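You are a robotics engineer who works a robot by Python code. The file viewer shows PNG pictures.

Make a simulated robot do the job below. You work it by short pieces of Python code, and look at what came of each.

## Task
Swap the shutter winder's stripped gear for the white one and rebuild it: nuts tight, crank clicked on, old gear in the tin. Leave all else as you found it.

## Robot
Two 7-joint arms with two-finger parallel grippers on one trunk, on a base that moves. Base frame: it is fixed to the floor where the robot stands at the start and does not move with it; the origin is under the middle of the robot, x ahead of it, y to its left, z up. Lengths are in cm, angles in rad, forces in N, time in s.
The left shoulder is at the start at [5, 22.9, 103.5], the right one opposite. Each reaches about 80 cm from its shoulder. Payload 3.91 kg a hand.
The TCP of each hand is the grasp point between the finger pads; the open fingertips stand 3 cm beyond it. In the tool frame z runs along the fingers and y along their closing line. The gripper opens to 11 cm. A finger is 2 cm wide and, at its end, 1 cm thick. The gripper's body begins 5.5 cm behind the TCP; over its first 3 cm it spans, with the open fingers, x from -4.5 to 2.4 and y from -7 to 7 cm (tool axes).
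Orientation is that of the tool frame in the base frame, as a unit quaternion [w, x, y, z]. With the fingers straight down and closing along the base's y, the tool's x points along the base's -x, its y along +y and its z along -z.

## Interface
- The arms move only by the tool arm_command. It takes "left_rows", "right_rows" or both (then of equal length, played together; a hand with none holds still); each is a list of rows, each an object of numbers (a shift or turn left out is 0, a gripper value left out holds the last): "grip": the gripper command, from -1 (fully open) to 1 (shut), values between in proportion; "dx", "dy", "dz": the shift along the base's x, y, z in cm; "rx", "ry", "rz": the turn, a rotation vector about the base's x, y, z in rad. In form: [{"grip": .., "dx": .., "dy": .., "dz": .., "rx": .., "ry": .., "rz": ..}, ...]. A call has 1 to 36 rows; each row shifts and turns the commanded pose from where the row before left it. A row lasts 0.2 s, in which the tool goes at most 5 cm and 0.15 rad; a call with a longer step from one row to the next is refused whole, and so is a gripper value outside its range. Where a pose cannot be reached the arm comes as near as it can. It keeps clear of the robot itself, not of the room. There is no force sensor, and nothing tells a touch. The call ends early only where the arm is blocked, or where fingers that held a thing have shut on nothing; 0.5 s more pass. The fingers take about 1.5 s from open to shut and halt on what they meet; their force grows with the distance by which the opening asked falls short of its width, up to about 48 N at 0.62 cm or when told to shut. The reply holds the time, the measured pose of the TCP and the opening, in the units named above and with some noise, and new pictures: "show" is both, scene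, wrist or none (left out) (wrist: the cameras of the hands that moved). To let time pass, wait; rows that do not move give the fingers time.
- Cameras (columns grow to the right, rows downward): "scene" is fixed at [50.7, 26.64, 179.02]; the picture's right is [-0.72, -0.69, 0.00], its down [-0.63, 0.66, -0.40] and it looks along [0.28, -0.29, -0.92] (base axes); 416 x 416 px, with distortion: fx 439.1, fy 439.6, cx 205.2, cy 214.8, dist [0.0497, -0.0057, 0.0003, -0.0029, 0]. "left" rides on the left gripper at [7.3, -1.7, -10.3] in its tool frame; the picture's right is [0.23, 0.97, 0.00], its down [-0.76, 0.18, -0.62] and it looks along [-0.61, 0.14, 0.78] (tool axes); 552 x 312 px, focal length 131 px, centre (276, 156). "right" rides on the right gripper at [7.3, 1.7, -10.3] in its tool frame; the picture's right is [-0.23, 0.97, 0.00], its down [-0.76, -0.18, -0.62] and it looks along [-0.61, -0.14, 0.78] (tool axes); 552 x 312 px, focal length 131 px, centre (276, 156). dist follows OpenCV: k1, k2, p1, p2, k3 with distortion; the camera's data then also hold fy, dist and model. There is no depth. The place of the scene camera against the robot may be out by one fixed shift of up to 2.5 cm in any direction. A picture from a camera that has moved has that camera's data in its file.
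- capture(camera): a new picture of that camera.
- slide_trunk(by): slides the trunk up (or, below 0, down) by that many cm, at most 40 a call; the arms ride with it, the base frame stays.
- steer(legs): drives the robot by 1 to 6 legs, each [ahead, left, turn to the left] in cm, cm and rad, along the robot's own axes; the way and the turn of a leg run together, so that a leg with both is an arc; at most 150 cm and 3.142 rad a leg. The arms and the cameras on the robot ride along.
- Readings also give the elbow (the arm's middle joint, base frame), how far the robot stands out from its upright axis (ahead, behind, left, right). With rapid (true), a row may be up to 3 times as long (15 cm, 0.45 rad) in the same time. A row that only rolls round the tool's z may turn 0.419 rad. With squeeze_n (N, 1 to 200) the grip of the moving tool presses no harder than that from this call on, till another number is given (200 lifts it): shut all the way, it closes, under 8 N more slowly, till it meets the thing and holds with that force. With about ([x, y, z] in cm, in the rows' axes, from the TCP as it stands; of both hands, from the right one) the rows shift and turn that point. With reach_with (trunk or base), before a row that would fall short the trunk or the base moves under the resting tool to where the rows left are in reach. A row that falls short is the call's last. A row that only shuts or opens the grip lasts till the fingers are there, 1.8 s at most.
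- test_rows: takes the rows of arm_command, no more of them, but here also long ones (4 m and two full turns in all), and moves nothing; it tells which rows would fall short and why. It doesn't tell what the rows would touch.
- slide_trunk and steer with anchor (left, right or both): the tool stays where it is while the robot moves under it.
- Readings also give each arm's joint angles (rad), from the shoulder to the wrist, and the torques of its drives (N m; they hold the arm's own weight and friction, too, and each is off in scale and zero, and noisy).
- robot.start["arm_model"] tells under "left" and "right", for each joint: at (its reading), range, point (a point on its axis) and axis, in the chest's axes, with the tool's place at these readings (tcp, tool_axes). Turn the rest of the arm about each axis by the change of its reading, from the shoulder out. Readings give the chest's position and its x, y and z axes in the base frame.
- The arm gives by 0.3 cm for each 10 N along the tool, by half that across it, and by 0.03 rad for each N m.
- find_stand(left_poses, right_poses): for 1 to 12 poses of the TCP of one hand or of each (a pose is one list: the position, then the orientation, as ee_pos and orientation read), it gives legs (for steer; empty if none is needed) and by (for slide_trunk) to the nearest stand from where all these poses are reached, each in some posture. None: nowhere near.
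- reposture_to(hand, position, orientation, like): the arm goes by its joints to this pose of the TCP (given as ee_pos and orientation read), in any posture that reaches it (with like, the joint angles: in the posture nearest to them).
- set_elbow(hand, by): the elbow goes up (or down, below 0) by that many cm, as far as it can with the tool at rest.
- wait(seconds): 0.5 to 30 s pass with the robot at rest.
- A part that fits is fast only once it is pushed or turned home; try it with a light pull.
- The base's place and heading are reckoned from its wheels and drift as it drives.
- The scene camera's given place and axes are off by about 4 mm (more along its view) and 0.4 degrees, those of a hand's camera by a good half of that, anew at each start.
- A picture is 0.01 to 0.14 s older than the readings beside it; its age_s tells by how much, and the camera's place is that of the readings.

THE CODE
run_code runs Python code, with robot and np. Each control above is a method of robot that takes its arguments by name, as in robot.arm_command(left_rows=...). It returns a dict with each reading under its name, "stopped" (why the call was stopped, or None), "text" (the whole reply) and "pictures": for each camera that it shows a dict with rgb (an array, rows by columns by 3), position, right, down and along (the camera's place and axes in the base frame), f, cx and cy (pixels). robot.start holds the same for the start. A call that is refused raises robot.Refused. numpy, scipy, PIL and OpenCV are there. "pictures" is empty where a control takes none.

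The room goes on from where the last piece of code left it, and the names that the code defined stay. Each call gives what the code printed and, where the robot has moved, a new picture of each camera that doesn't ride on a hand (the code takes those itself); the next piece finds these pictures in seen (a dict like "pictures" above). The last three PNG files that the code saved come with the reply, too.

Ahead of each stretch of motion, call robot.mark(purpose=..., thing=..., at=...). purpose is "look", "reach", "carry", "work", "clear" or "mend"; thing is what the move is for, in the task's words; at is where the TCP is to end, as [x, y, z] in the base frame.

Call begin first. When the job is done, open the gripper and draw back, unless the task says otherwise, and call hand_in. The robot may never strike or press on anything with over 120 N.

Request:
begin()

```text
The code runs in /workdir/runs/start0.
t: 0.0
left_ee_pos: [36.42, 20.36, 110.11]
left_orientation: [0.0, -0.001, 1.0, -0.001]
left_finger_gap: 11.02
left_joint angles: [2.187, 0.826, -1.484, 1.82, 2.145, -1.962, 1.133]
left_joint torques: [8.76, -2.51, 4.79, -3.0, 0.03, 0.0, 0.03]
left_elbow: [23.52, 44.12, 116.77]
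right_ee_pos: [32.78, -12.98, 110.97]
right_orientation: [0.001, 0.0, 1.0, -0.001]
right_finger_gap: 10.99
right_joint angles: [2.047, 0.618, -1.218, 1.862, -0.962, 2.011, -1.684]
right_joint torques: [9.35, -0.7, 5.05, -2.55, 0.01, -0.01, 0.02]
right_elbow: [28.05, -39.46, 116.18]
trunk travel left (down, up): [-25.5, 24.8]
robot x, y, heading: [-0.01, 0.37, 0.001]
stands out: [40.9, 29.5, 50.7, 45.9]
chest position: [0.07, -0.05, 103.43]
chest axes: [[1.0, 0.0, 0.0], [0.0, 1.0, 0.0], [0.0, 0.0, 1.0]]
at 0 s; pictures: scene
```

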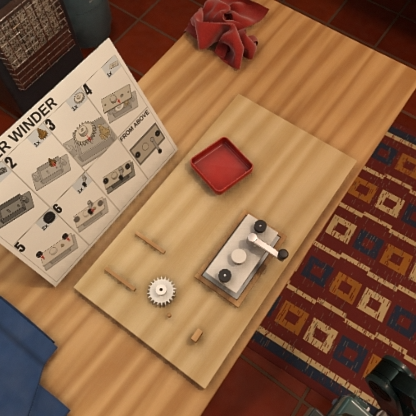

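```python
from PIL import Image
import cv2
print(robot.start.keys())
for k,v in robot.start.items():
    if k not in('pictures','text'): print(k,v)
def save(p,name,s=1,crop=None):
    im=Image.fromarray(p['rgb'])
    if crop: im=im.crop(crop)
    im=im.resize((int(im.width*s),int(im.height*s)),Image.LANCZOS)
    im.save(name)
P={}
for c in ['scene','left','right']:
    r=robot.capture(camera=c)
    P[c]=r['pictures'][c]
    print({k:v for k,v in P[c].items() if k!='rgb'})
save(P['scene'],'s.png',3)
save(P['left'],'l.png',2)
save(P['right'],'r.png',2)
```

```text
dict_keys(['stopped', 'text', 't', 'left_ee_pos', 'left_orientation', 'left_finger_gap', 'left_joint angles', 'left_joint torques', 'left_elbow', 'right_ee_pos', 'right_orientation', 'right_finger_gap', 'right_joint angles', 'right_joint torques', 'right_elbow', 'trunk travel left (down, up)', 'robot x, y, heading', 'stands out', 'chest position', 'chest axes', 'pictures', 'arm_model'])
stopped None
t 0.0
left_ee_pos [36.42, 20.36, 110.11]
left_orientation [0.0, -0.001, 1.0, -0.001]
left_finger_gap 11.02
left_joint angles [2.187, 0.826, -1.484, 1.82, 2.145, -1.962, 1.133]
left_joint torques [8.76, -2.51, 4.79, -3.0, 0.03, 0.0, 0.03]
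left_elbow [23.52, 44.12, 116.77]
right_ee_pos [32.78, -12.98, 110.97]
right_orientation [0.001, 0.0, 1.0, -0.001]
right_finger_gap 10.99
right_joint angles [2.047, 0.618, -1.218, 1.862, -0.962, 2.011, -1.684]
right_joint torques [9.35, -0.7, 5.05, -2.55, 0.01, -0.01, 0.02]
right_elbow [28.05, -39.46, 116.18]
trunk travel left (down, up) [-25.5, 24.8]
robot x, y, heading [-0.01, 0.37, 0.001]
stands out [40.9, 29.5, 50.7, 45.9]
chest position [0.07, -0.05, 103.43]
chest axes [[1.0, 0.0, 0.0], [0.0, 1.0, 0.0], [0.0, 0.0, 1.0]]
arm_model {'left': {'at': [2.1869, 0.82502, -1.48353, 1.8209, 2.14484, -1.96175, 1.13324], 'range': [[-1.15192, 2.96706], [-0.40143, 2.56563], [-2.56563, 2.56563], [0.03491, 2.51327], [-2.86234, 2.86234], [-2.00713, 2.00713], [-3.00197, 3.00197]], 'point': [[5.0, 16.46, 0.0], [5.0, 22.9, 0.0], [10.15, 29.73, 3.65], [23.26, 44.32, 13.14], [28.38, 37.37, 17.81], [36.39, 20.3, 25.59], [36.39, 20.3, 20.09]], 'axis': [[0.0, -1.0, 0.0], [-0.5778, 0.0, 0.8162], [-0.5539, -0.7345, -0.3921], [0.6279, -0.0592, -0.7761], [-0.3928, 0.8368, -0.3816], [-0.9052, -0.425, -0.0002], [-0.0004, 0.0004, 1.0]], 'slides': [False, False, False, False, False, False, False], 'tcp': [36.4, 20.3, 6.59], 'tool_axes': [[-1.0, -0.0014, -0.0004], [-0.0014, 1.0, -0.0004], [0.0004, -0.0004, -1.0]]}, 'right': {'at': [2.04814, 0.61715, -1.21859, 1.86157, -0.96098, 2.00992, -1.68442], 'range': [[-1.15192, 2.96706], [-0.40143, 2.56563], [-2.56563, 2.56563], [0.03491, 2.51327], [-2.86234, 2.86234], [-2.00713, 2.00713], [-3.00197, 3.00197]], 'point': [[5.0, -16.46, 0.0], [5.0, -22.9, 0.0], [11.74, -28.28, 3.48], [28.1, -39.31, 12.73], [30.66, -31.34, 17.85], [32.76, -13.0, 26.52], [32.76, -13.0, 21.02]], 'axis': [[0.0, -1.0, 0.0], [0.4594, 0.0, -0.8882], [0.7244, -0.5787, 0.3747], [-0.6085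, -0.2814, 0.742], [0.1027, 0.8992, 0.4252], [-0.9935, 0.1134, 0.0], [0.0, 0.0, -1.0]], 'slides': [False, False, False, False, False, False, False], 'tcp': [32.76, -13.0, 7.52], 'tool_axes': [[-1.0, 0.0, 0.0], [0.0, 1.0, 0.0], [0.0, 0.0, -1.0]]}}
{'position': array([ 50.7 ,  26.64, 179.02]), 'right': array([-0.7222, -0.6917,  0.    ]), 'down': array([-0.6343,  0.6623, -0.3988]), 'along': array([ 0.2758, -0.288 , -0.9171]), 'f': 439.1, 'cx': 205.2, 'cy': 214.8, 'fy': 439.6, 'dist': array([ 0.0497, -0.0057,  0.0003, -0.0029,  0.    ]), 'model': 'radial', 'age_s': 0.048}
{'position': array([ 29.09,  18.64, 120.37]), 'right': array([-2.281e-01,  9.736e-01, -3.000e-04]), 'down': array([0.7614, 0.1786, 0.6232]), 'along': array([ 0.6068,  0.142 , -0.7821]), 'f': 131.4, 'cx': 276.0, 'cy': 156.0, 'age_s': 0.031}
{'position': array([ 25.46, -11.27, 121.35]), 'right': array([0.2269, 0.9739, 0.0014]), 'down': array([ 0.7611, -0.1782,  0.6237]), 'along': array([ 0.6076, -0.1405, -0.7817]), 'f': 131.4, 'cx': 276.0, 'cy': 156.0, 'age_s': 0.022}
at 0 s; pictures: s.png, l.png, r.png
```

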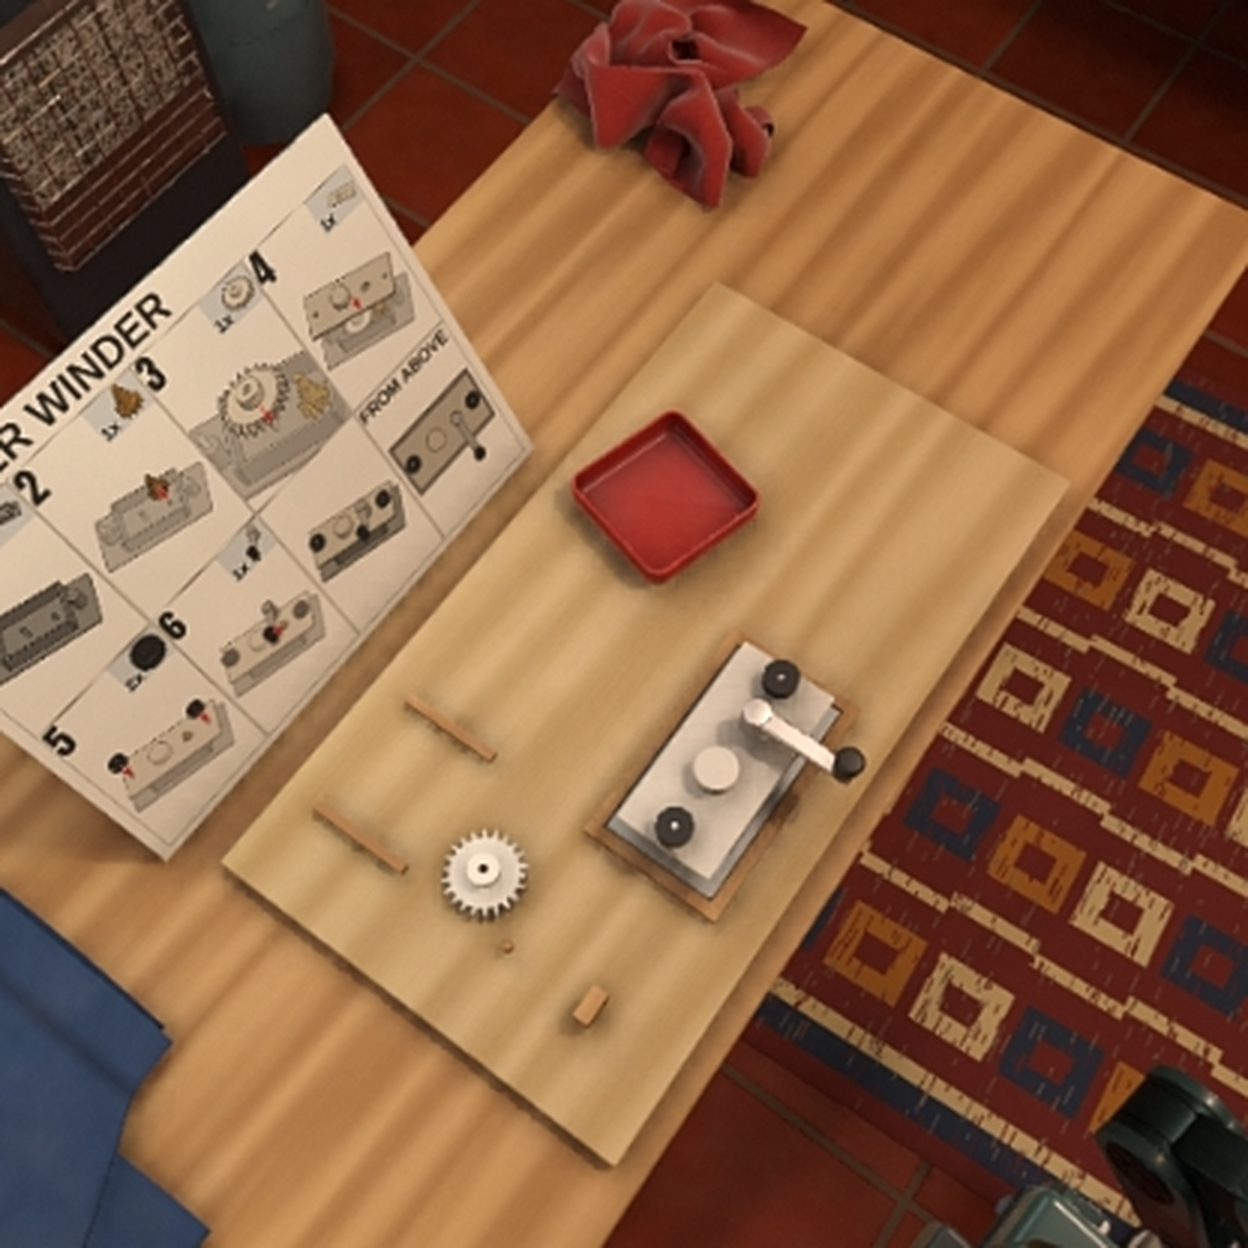

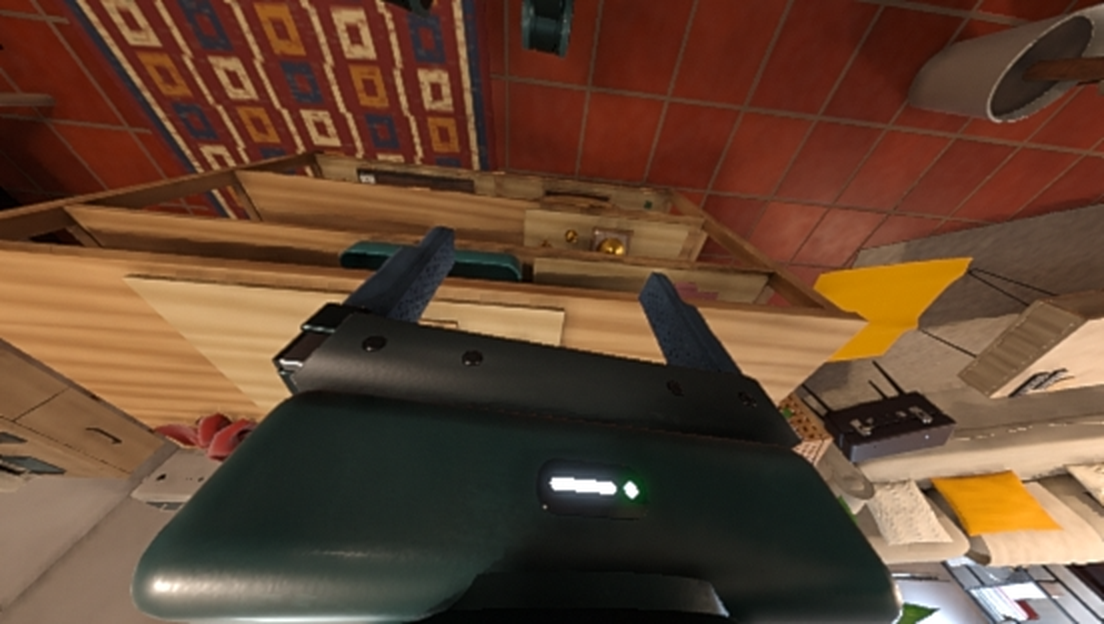

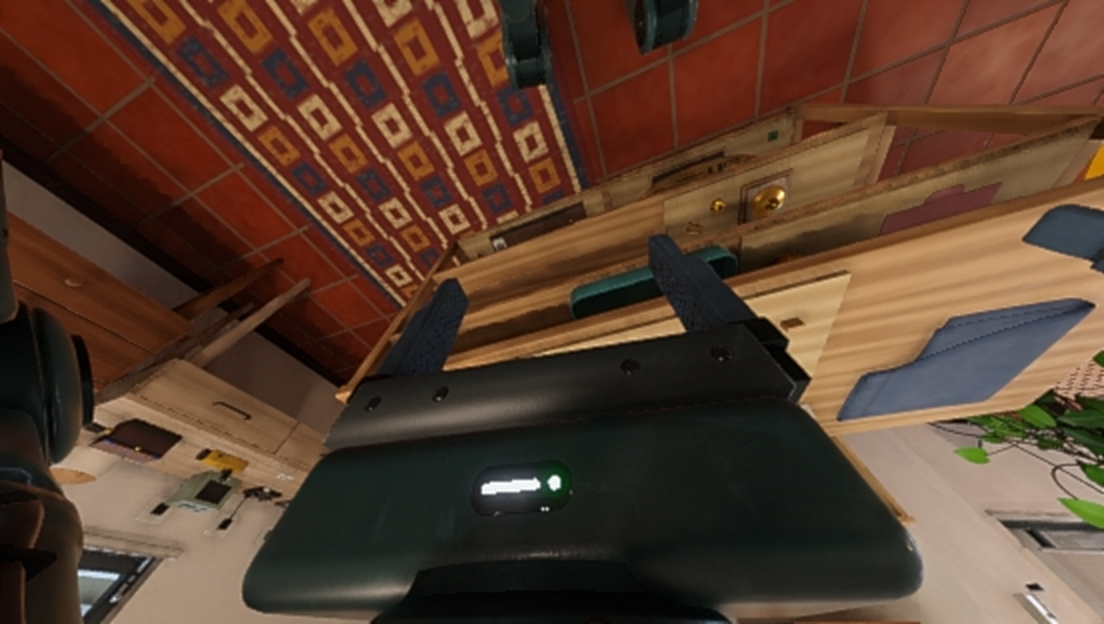

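```python
def avg(cam,n=8):
    ims=[];
    for i in range(n):
        p=robot.capture(camera=cam)['pictures'][cam]; ims.append(p['rgb'].astype(float))
    p=dict(p); p['rgb']=np.clip(np.mean(ims,0),0,255).astype(np.uint8); p['fl']=np.mean(ims,0); return p
S0=avg('scene',12)
im=Image.fromarray(S0['rgb'])
# rectified sheet
src=np.float32([[-40,168],[108.5,38],[177.5,149.5],[55.5,286]])
W,H=1400,900
M=cv2.getPerspectiveTransform(src,np.float32([[0,0],[W,0],[W,H],[0,H]]))
Image.fromarray(cv2.warpPerspective(S0['rgb'],M,(W,H),flags=cv2.INTER_CUBIC)).save('sheet.png')
save(S0,'w.png',9,(185,200,305,320))
save(S0,'g.png',8,(90,220,230,360))
```

```text
at 0 s; pictures: sheet.png, w.png, g.png
```

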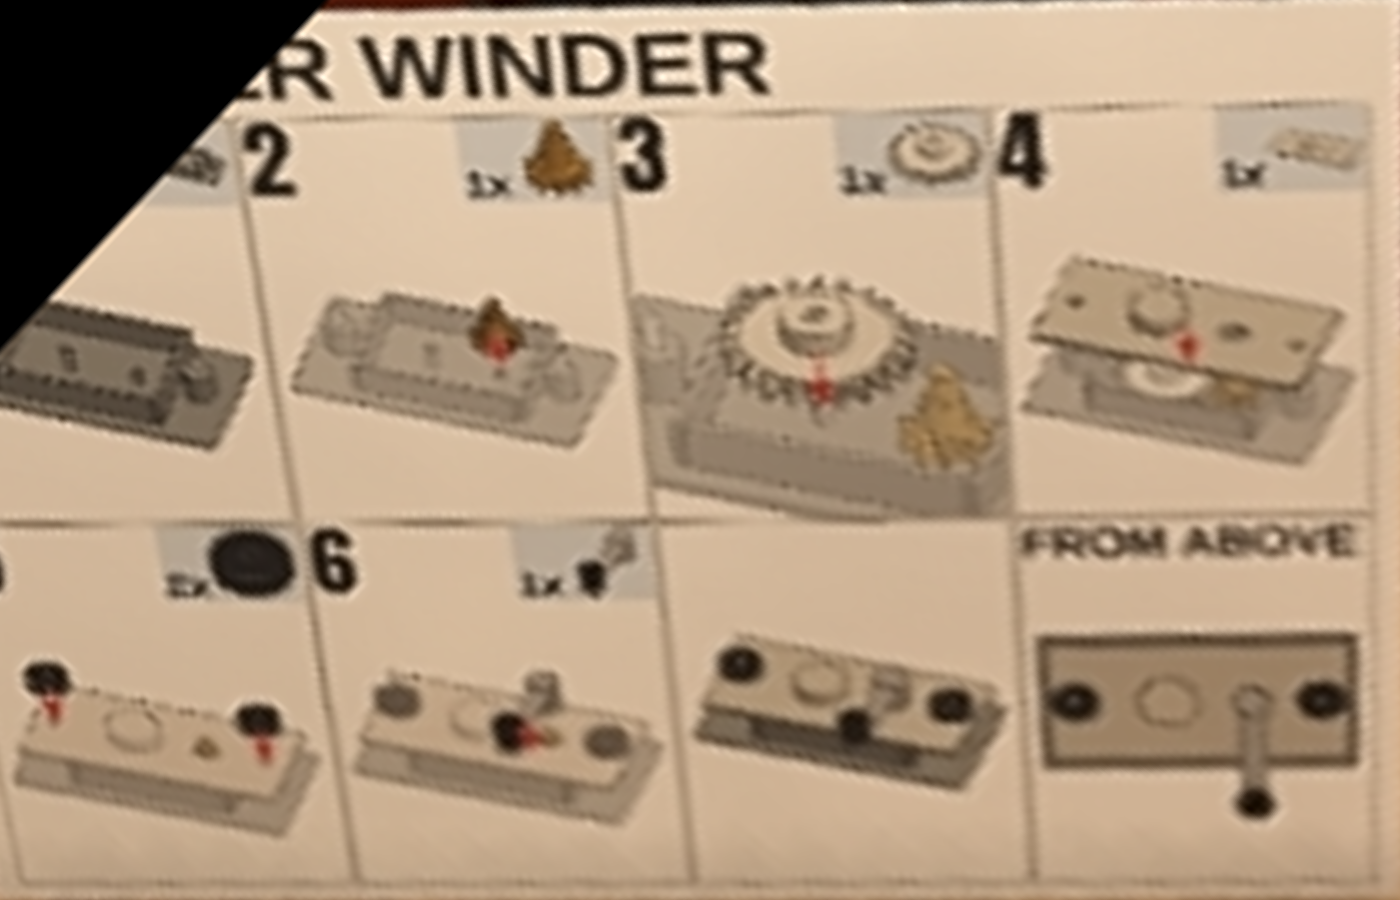

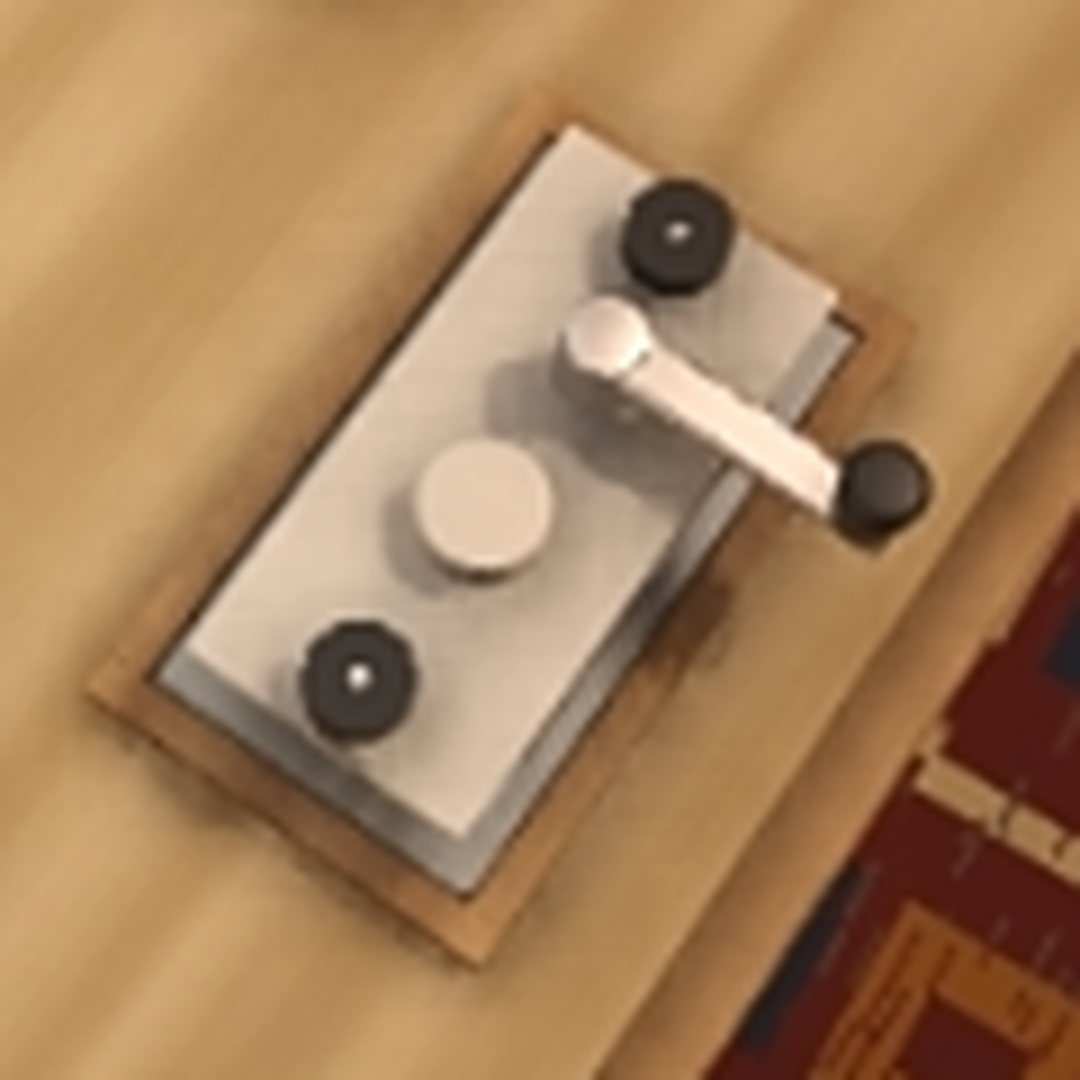

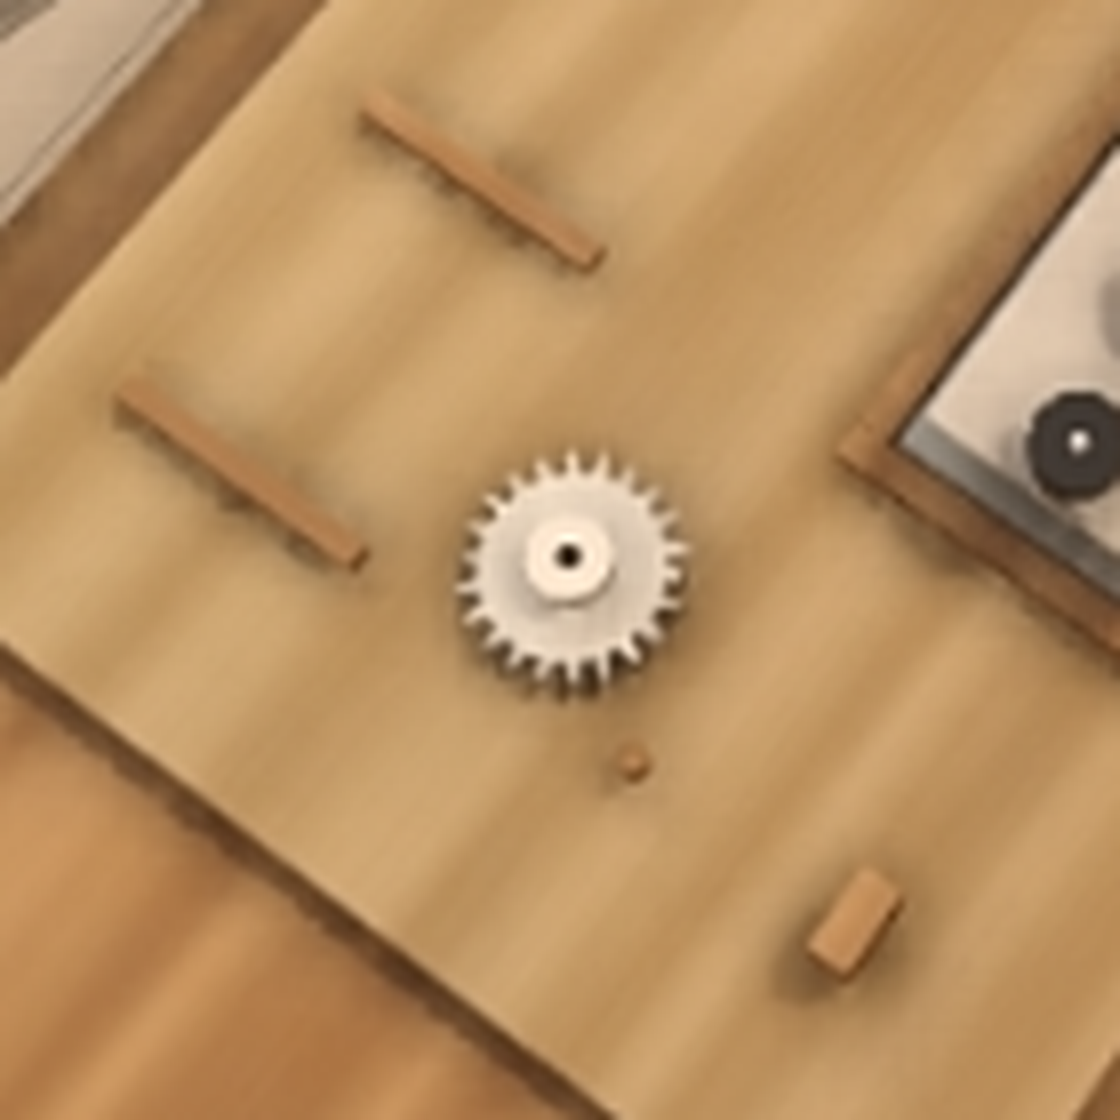

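```python
from scipy.spatial.transform import Rotation as Rot
from scipy.optimize import least_squares
def ray(p,uv):
    u,v=uv
    if 'dist' in p:
        K=np.array([[p['f'],0,p['cx']],[0,p['fy'],p['cy']],[0,0,1]])
        x,y=cv2.undistortPoints(np.array([[[u,v]]],float),K,np.array(p['dist']))[0,0]
    else:
        x,y=(u-p['cx'])/p['f'],(v-p['cy'])/p['f']
    d=x*np.array(p['right'])+y*np.array(p['down'])+np.array(p['along'])
    return np.array(p['position'],float),d/np.linalg.norm(d)
def proj(p,X):
    X=np.atleast_2d(np.array(X,float))-p['position']
    x=X@p['right'];y=X@p['down'];z=X@p['along']
    x=x/z;y=y/z
    if 'dist' in p:
        k1,k2,p1,p2,k3=p['dist'];r2=x*x+y*y;k=1+k1*r2+k2*r2**2+k3*r2**3
        x,y=x*k+2*p1*x*y+p2*(r2+2*x*x),y*k+p1*(r2+2*y*y)+2*p2*x*y
    return np.stack([x*p['f']+p['cx'],y*p.get('fy',p['f'])+p['cy']],-1).squeeze()
def onz(p,uv,z):
    o,d=ray(p,uv);return o+d*(z-o[2])/d[2]
def tri(obs):
    A=np.zeros((3,3));b=np.zeros(3)
    for p,uv in obs:
        o,d=ray(p,uv);Mx=np.eye(3)-np.outer(d,d);A+=Mx;b+=Mx@o
    X=np.linalg.solve(A,b)
    return X,[np.round(proj(p,X)-uv,1) for p,uv in obs]
np.set_printoptions(precision=3,suppress=True)
L0=avg('left',6);R0=avg('right',6)
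print(tri([(S0,(204,387.5)),(L0,(281.5,155.5)),(R0,(425.5,136))]))
print(tri([(L0,(281.5,155.5)),(R0,(425.5,136))]))
print(tri([(S0,(356.5,161)),(L0,(63,137.5))]))
print(tri([(S0,(197,335)),(R0,(396,161.5))]))
save(L0,'l.png',5,(40,100,320,220));save(R0,'r.png',5,(240,100,500,240))
```

```text
(array([52.91 , 25.078, 89.344]), [array([-1.7,  4.6]), array([-2.7,  0.3]), array([-0.2,  0.1])])
(array([53.473, 26.059, 88.434]), [array([-0.1,  0.5]), array([-0. , -0.5])])
(array([ 61.957, -37.081,  87.412]), [array([-1.2,  0.2]), array([-1.6, -0.5])])
(array([60.408, 18.758, 90.561]), [array([0.1, 2.4]), array([-1.2,  1. ])])
at 0 s; pictures: l.png, r.png
```

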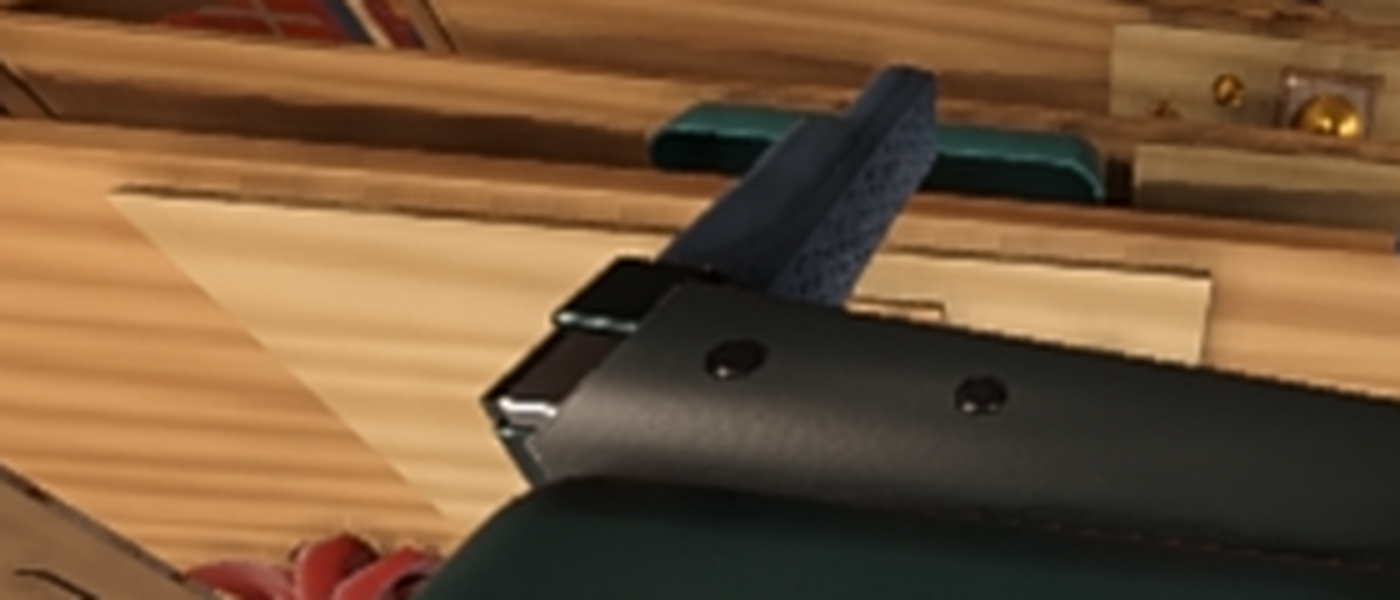

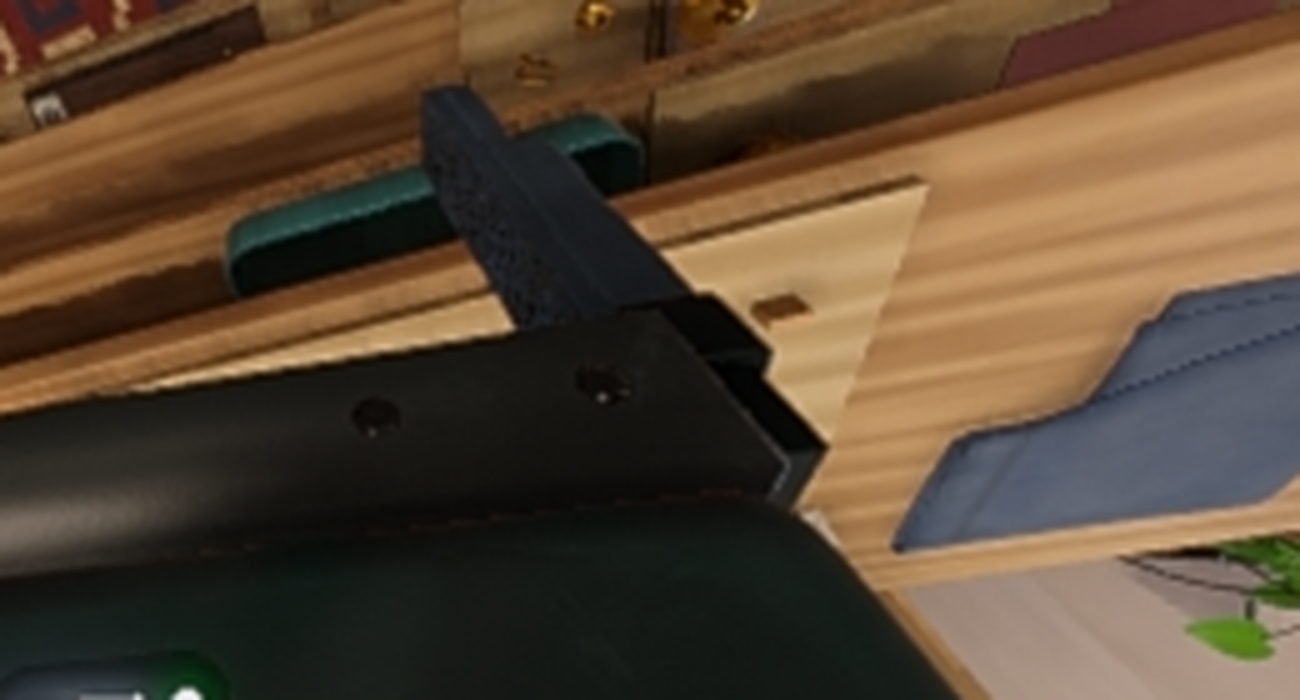

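```python
def ortho(p,z,x0,x1,y0,y1,s=20,grid=5,name=None):
    # image up = +x, image left = +y
    xs=np.arange(x1,x0,-1/s);ys=np.arange(y1,y0,-1/s)
    X,Y=np.meshgrid(xs,ys,indexing='ij')
    pts=np.stack([X.ravel(),Y.ravel(),np.full(X.size,z)],1)
    uv=proj(p,pts).reshape(X.shape+(2,)).astype(np.float32)
    im=cv2.remap(p['rgb'],uv[...,0],uv[...,1],cv2.INTER_CUBIC)
    im[(((pts-p['position'])@p['along'])<0).reshape(X.shape)]=0
    if grid:
        ov=im.copy()
        for x in np.arange(np.ceil(x0/grid)*grid,x1,grid):
            r=int(round((x1-x)*s));cv2.line(ov,(0,r),(im.shape[1],r),(0,255,255),1)
        for y in np.arange(np.ceil(y0/grid)*grid,y1,grid):
            c=int(round((y1-y)*s));cv2.line(ov,(c,0),(c,im.shape[0]),(0,255,255),1)
        im=cv2.addWeighted(ov,0.3,im,0.7,0)
        for x in np.arange(np.ceil(x0/grid)*grid,x1,grid):
            r=int(round((x1-x)*s));cv2.putText(im,'%g'%x,(2,r-2),0,0.45,(0,0,255),1)
        for y in np.arange(np.ceil(y0/grid)*grid,y1,grid):
            c=int(round((y1-y)*s));cv2.putText(im,'%g'%y,(c+2,12),0,0.45,(0,0,255),1)
    if name: Image.fromarray(im).save(name)
    return im
ortho(S0,88.5,48,105,-42,35,16,5,'top.png')
for n,uv,z in [('c1',(204,387.5),88.5),('c2',(356.5,161),88.5),('c3',(238,94),88.5),('c4',(74,286.5),88.5),('nutL',(224.4,274.8),94),('nutR',(259.8,225.2),94),('knob',(238.3,255.7),94),('hub',(252,237),96),('crankknob',(283,253.5),99),('gear',(160.5,289),91),('peg',(168.7,314.8),89.5),('block',(196.5,335),90.5),('tin',(222,165),89)]:
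    print(n,onz(S0,uv,z))
```

```text
c1 [53.247 24.256 88.5  ]
c2 [ 61.653 -36.55   88.5  ]
c3 [ 95.026 -31.743  88.5  ]
c4 [86.394 28.866 88.5  ]
nutL [64.502  6.691 94.   ]
nutR [66.389 -6.245 94.   ]
knob [65.166  1.82  94.   ]
hub [65.473 -2.441 96.   ]
crankknob [58.44  -2.965 99.   ]
gear [72.366 17.129 91.   ]
peg [67.736 19.47  89.5  ]
block [60.811 18.516 90.5  ]
tin [ 83.735 -13.571  89.   ]
at 0 s; pictures: top.png
```

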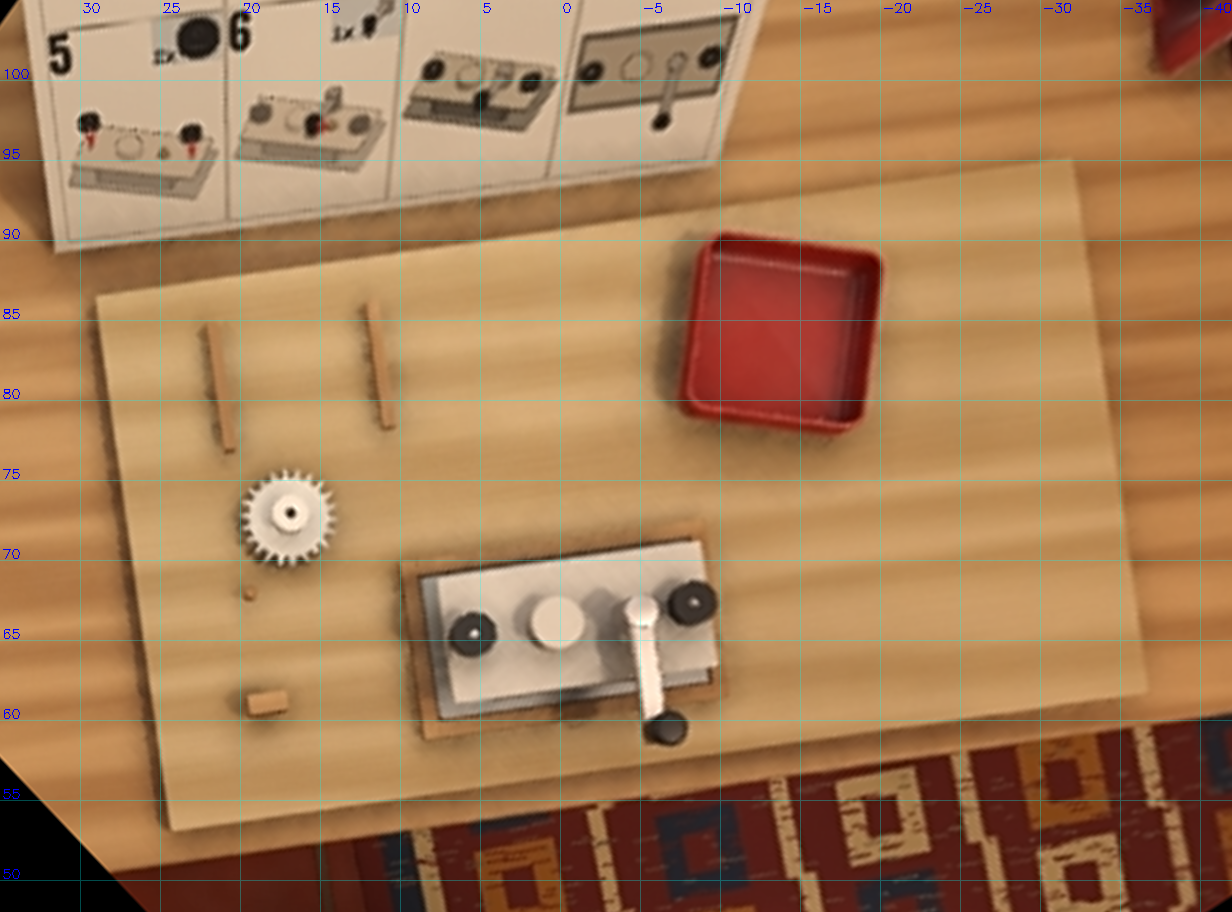

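```python
print(tri([(L0,(273,24)),(R0,(332,22))]))
for z in (5,10,15):
    print(z,onz(L0,(273,27),z),onz(R0,(328,25),z),onz(R0,(264,43),z))
# table front edge
for uv in [(204,415),(415,87)]: print('edge',onz(S0,uv,87.3))
# bottom of the furniture
for uv in [(158,76),(336,93)]: print('foot',onz(L0,uv,0))
def quat(yaw):
    r=Rot.from_euler('z',yaw)*Rot.from_quat([0,1,0,0]); x,y,z,w=r.as_quat(); return [w,x,y,z]
a=0.138
Lp=[[65.5,-1.5,97]+quat(a),[67.7,20.5,93]+quat(a),[64.5,7.7,95]+quat(a),[65.2,2.8,105]+quat(a)]
Rp=[[66.4,-5.2,95]+quat(a),[65.2,2.8,93]+quat(a),[72.4,18,92]+quat(a),[83.7,-12.5,93]+quat(a)]
print(robot.find_stand(left_poses=Lp,right_poses=Rp))
print(robot.find_stand(left_poses=Lp+[[81,17.5,94]+quat(a),[72.4,18,92]+quat(a)],right_poses=[Rp[0],Rp[1],Rp[3]]))
save(L0,'l.png',6,(170,0,330,100));save(R0,'r.png',6,(220,0,380,100))
```

```text
(array([20.82 , 15.143, 39.608]), [array([-0.4,  1.5]), array([ 0.2, -1.6])])
5 [17.876 14.041  5.   ] [20.369 23.775  5.   ] [ 19.489 -17.995   5.   ]
10 [18.362 14.24  10.   ] [20.588 22.269 10.   ] [ 19.746 -17.706  10.   ]
15 [18.848 14.44  15.   ] [20.806 20.763 15.   ] [ 20.003 -17.417  15.   ]
edge [49.981 27.645 87.3  ]
edge [ 64.008 -65.439  87.3  ]
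foot [ 65.17  -68.539   0.   ]
foot [44.41  74.418  0.   ]
{'stopped': None, 'text': 'legs: [[22.5, 0.0, 0.0], [0.0, 0.0, 0.262]]\nby: 10.0', 'legs': [[22.5, 0.0, 0.0], [0.0, 0.0, 0.262]], 'by': 10.0, 'pictures': {}}
{'stopped': None, 'text': 'legs: [[22.5, 0.0, 0.0]]\nby: 10.0', 'legs': [[22.5, 0.0, 0.0]], 'by': 10.0, 'pictures': {}}
at 0 s; pictures: scene, l.png, r.png
```

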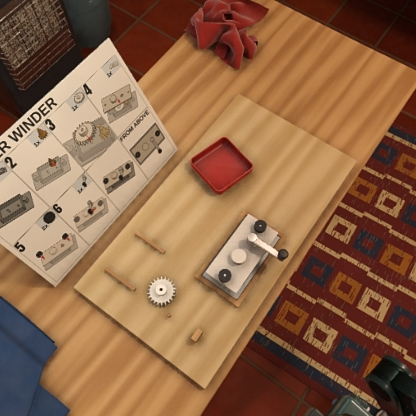

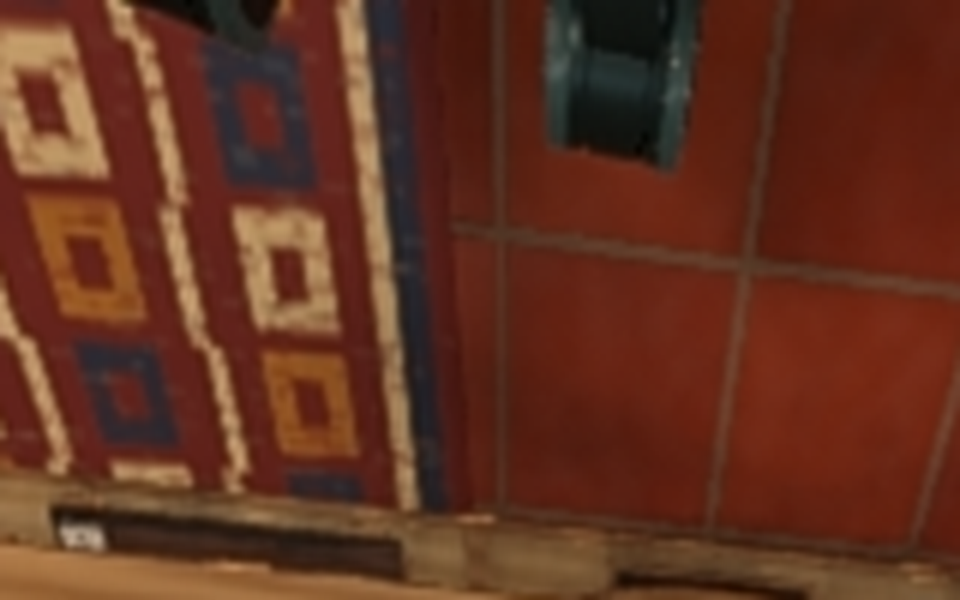

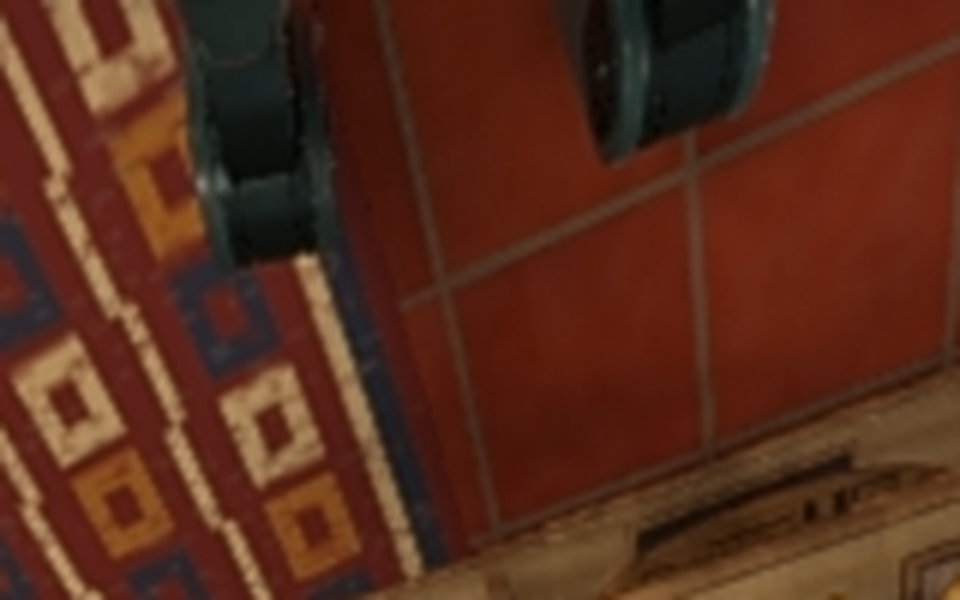

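```python
def show(r):
    for k in ['stopped','t','left_ee_pos','left_orientation','left_finger_gap','left_joint angles','left_joint torques','right_ee_pos','right_orientation','right_finger_gap','right_joint angles','right_joint torques','robot x, y, heading','chest position']:
        if k in r: print(k,r[k])
robot.mark(purpose='reach',thing='shutter winder',at=[58.2,26.9,120])
r=robot.slide_trunk(by=10)
r=robot.steer(legs=[[25,0,0.138]])
print(r['text'])
S1=avg('scene',8);L1=avg('left',6);R1=avg('right',6)
save(L1,'l.png',2.5);save(R1,'r.png',2.5)
```

```text
t: 4.0
left_ee_pos: [58.02, 26.64, 120.03]
left_orientation: [0.0, -0.067, 0.998, 0.0]
left_finger_gap: 11.02
left_joint angles: [2.185, 0.824, -1.482, 1.82, 2.145, -1.963, 1.134]
left_joint torques: [8.93, -2.71, 4.91, -2.95, 0.05, 0.02, 0.03]
left_elbow: [41.57, 48.85, 126.55]
right_ee_pos: [58.78, -6.9, 121.02]
right_orientation: [0.0, -0.067, 0.998, 0.0]
right_finger_gap: 10.99
right_joint angles: [2.049, 0.616, -1.216, 1.861, -0.96, 2.011, -1.684]
right_joint torques: [9.33, -0.33, 5.16, -2.57, 0.01, -0.02, 0.01]
right_elbow: [57.83, -33.37, 125.87]
trunk travel left (down, up): [-35.4, 14.9]
robot x, y, heading: [24.29, 1.78, 0.135]
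stands out: [40.9, 29.5, 50.7, 45.9]
chest position: [24.45, 1.57, 113.42]
chest axes: [[0.991, 0.1335, -0.0002], [-0.1335, 0.991, 0.0], [0.0002, 0.0, 1.0]]
at 4 s; pictures: scene, l.png, r.png
```

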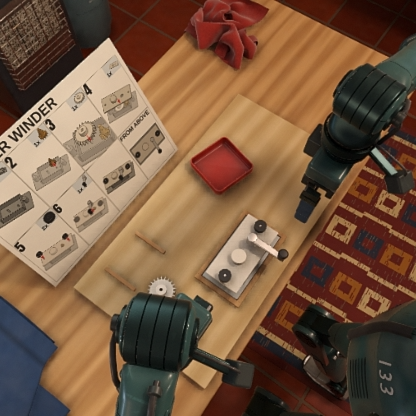

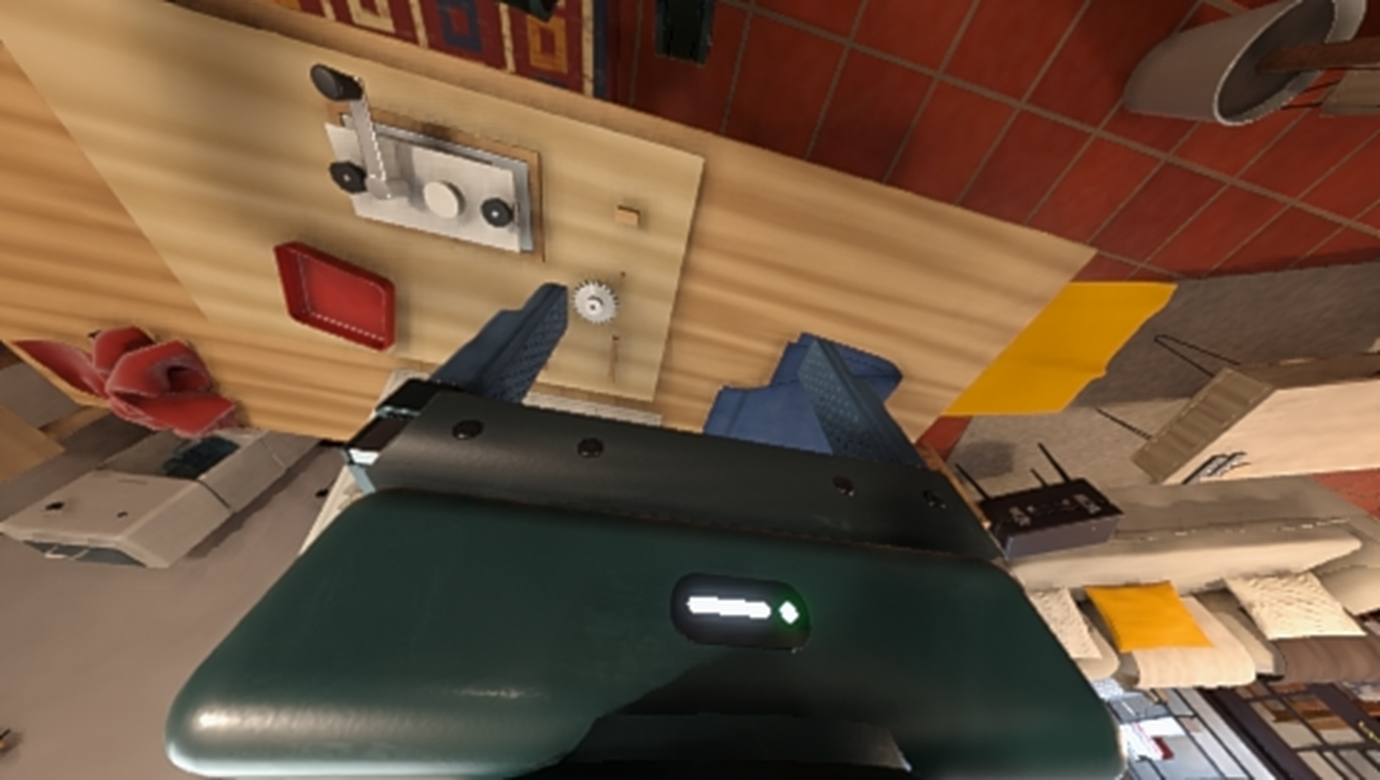

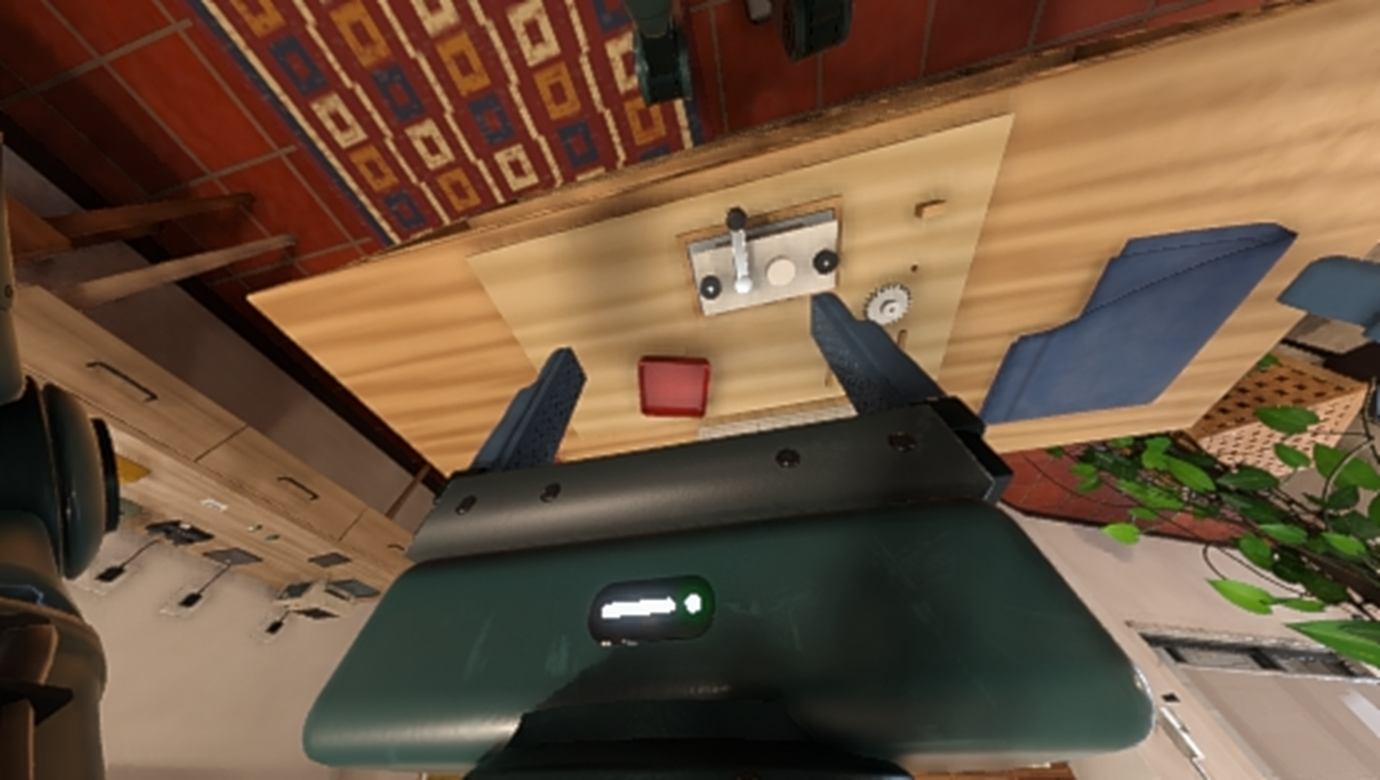

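```python
def q2R(q): return Rot.from_quat([q[1],q[2],q[3],q[0]])
def avg(cam,n=8):
    ims=[];ps=[];rs=[]
    for i in range(n):
        r=robot.capture(camera=cam);p=r['pictures'][cam]; ims.append(p['rgb'].astype(float));ps.append(p);rs.append(r)
    p=dict(p); p['rgb']=np.clip(np.mean(ims,0)+.5,0,255).astype(np.uint8); p['fl']=np.mean(ims,0).astype(np.float32)
    for k in ['position','right','down','along']:
        p[k]=np.mean([q[k] for q in ps],0)
    p['sd']=np.std([q['position'] for q in ps],0);p['cam']=cam
    for h in ['left','right']:
        if h+'_ee_pos' in r:
            p[h+'_p']=np.mean([x[h+'_ee_pos'] for x in rs],0)
            p[h+'_R']=Rot.concatenate([q2R(x[h+'_orientation']) for x in rs]).mean()
            p[h+'_sd']=np.std([x[h+'_ee_pos'] for x in rs],0)
    p['r']=r
    return p
L1=avg('left',10);R1=avg('right',10)
print(L1['r'].keys(),L1['sd'],L1.get('left_sd'))
def zoom(p,box,s,name=None,pts=None,step=10,gamma=1):
    x0,y0,x1,y1=box
    a=p['rgb'][y0:y1,x0:x1]
    if gamma!=1: a=(255*(p['fl'][y0:y1,x0:x1]/255)**gamma).astype(np.uint8)
    im=cv2.resize(a,None,fx=s,fy=s,interpolation=cv2.INTER_CUBIC)
    for x in range(-(-x0//step)*step,x1,step):
        c=int((x-x0+.5)*s);cv2.line(im,(c,0),(c,8),(0,255,255),1);cv2.putText(im,str(x),(c-12,22),0,0.4,(0,255,255),1)
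    for y in range(-(-y0//step)*step,y1,step):
        c=int((y-y0+.5)*s);cv2.line(im,(0,c),(8,c),(0,255,255),1);cv2.putText(im,str(y),(10,c+4),0,0.4,(0,255,255),1)
    if pts is not None:
        for u,v in np.atleast_2d(pts):
            cv2.circle(im,(int(round((u-x0+.5)*s-.5)),int(round((v-y0+.5)*s-.5))),1,(0,255,0),-1)
    if name: Image.fromarray(im).save(name)
    return im
def unz(box,s,x,y): return (box[0]+(x+.5)/s-.5,box[1]+(y+.5)/s-.5)
zoom(L1,(115,15,275,135),9,'l.png');zoom(R1,(260,65,390,140),11,'r.png')
```

```text
dict_keys(['stopped', 'text', 'taken', 'pictures']) [0. 0. 0.] None
at 4 s; pictures: l.png, r.png
```

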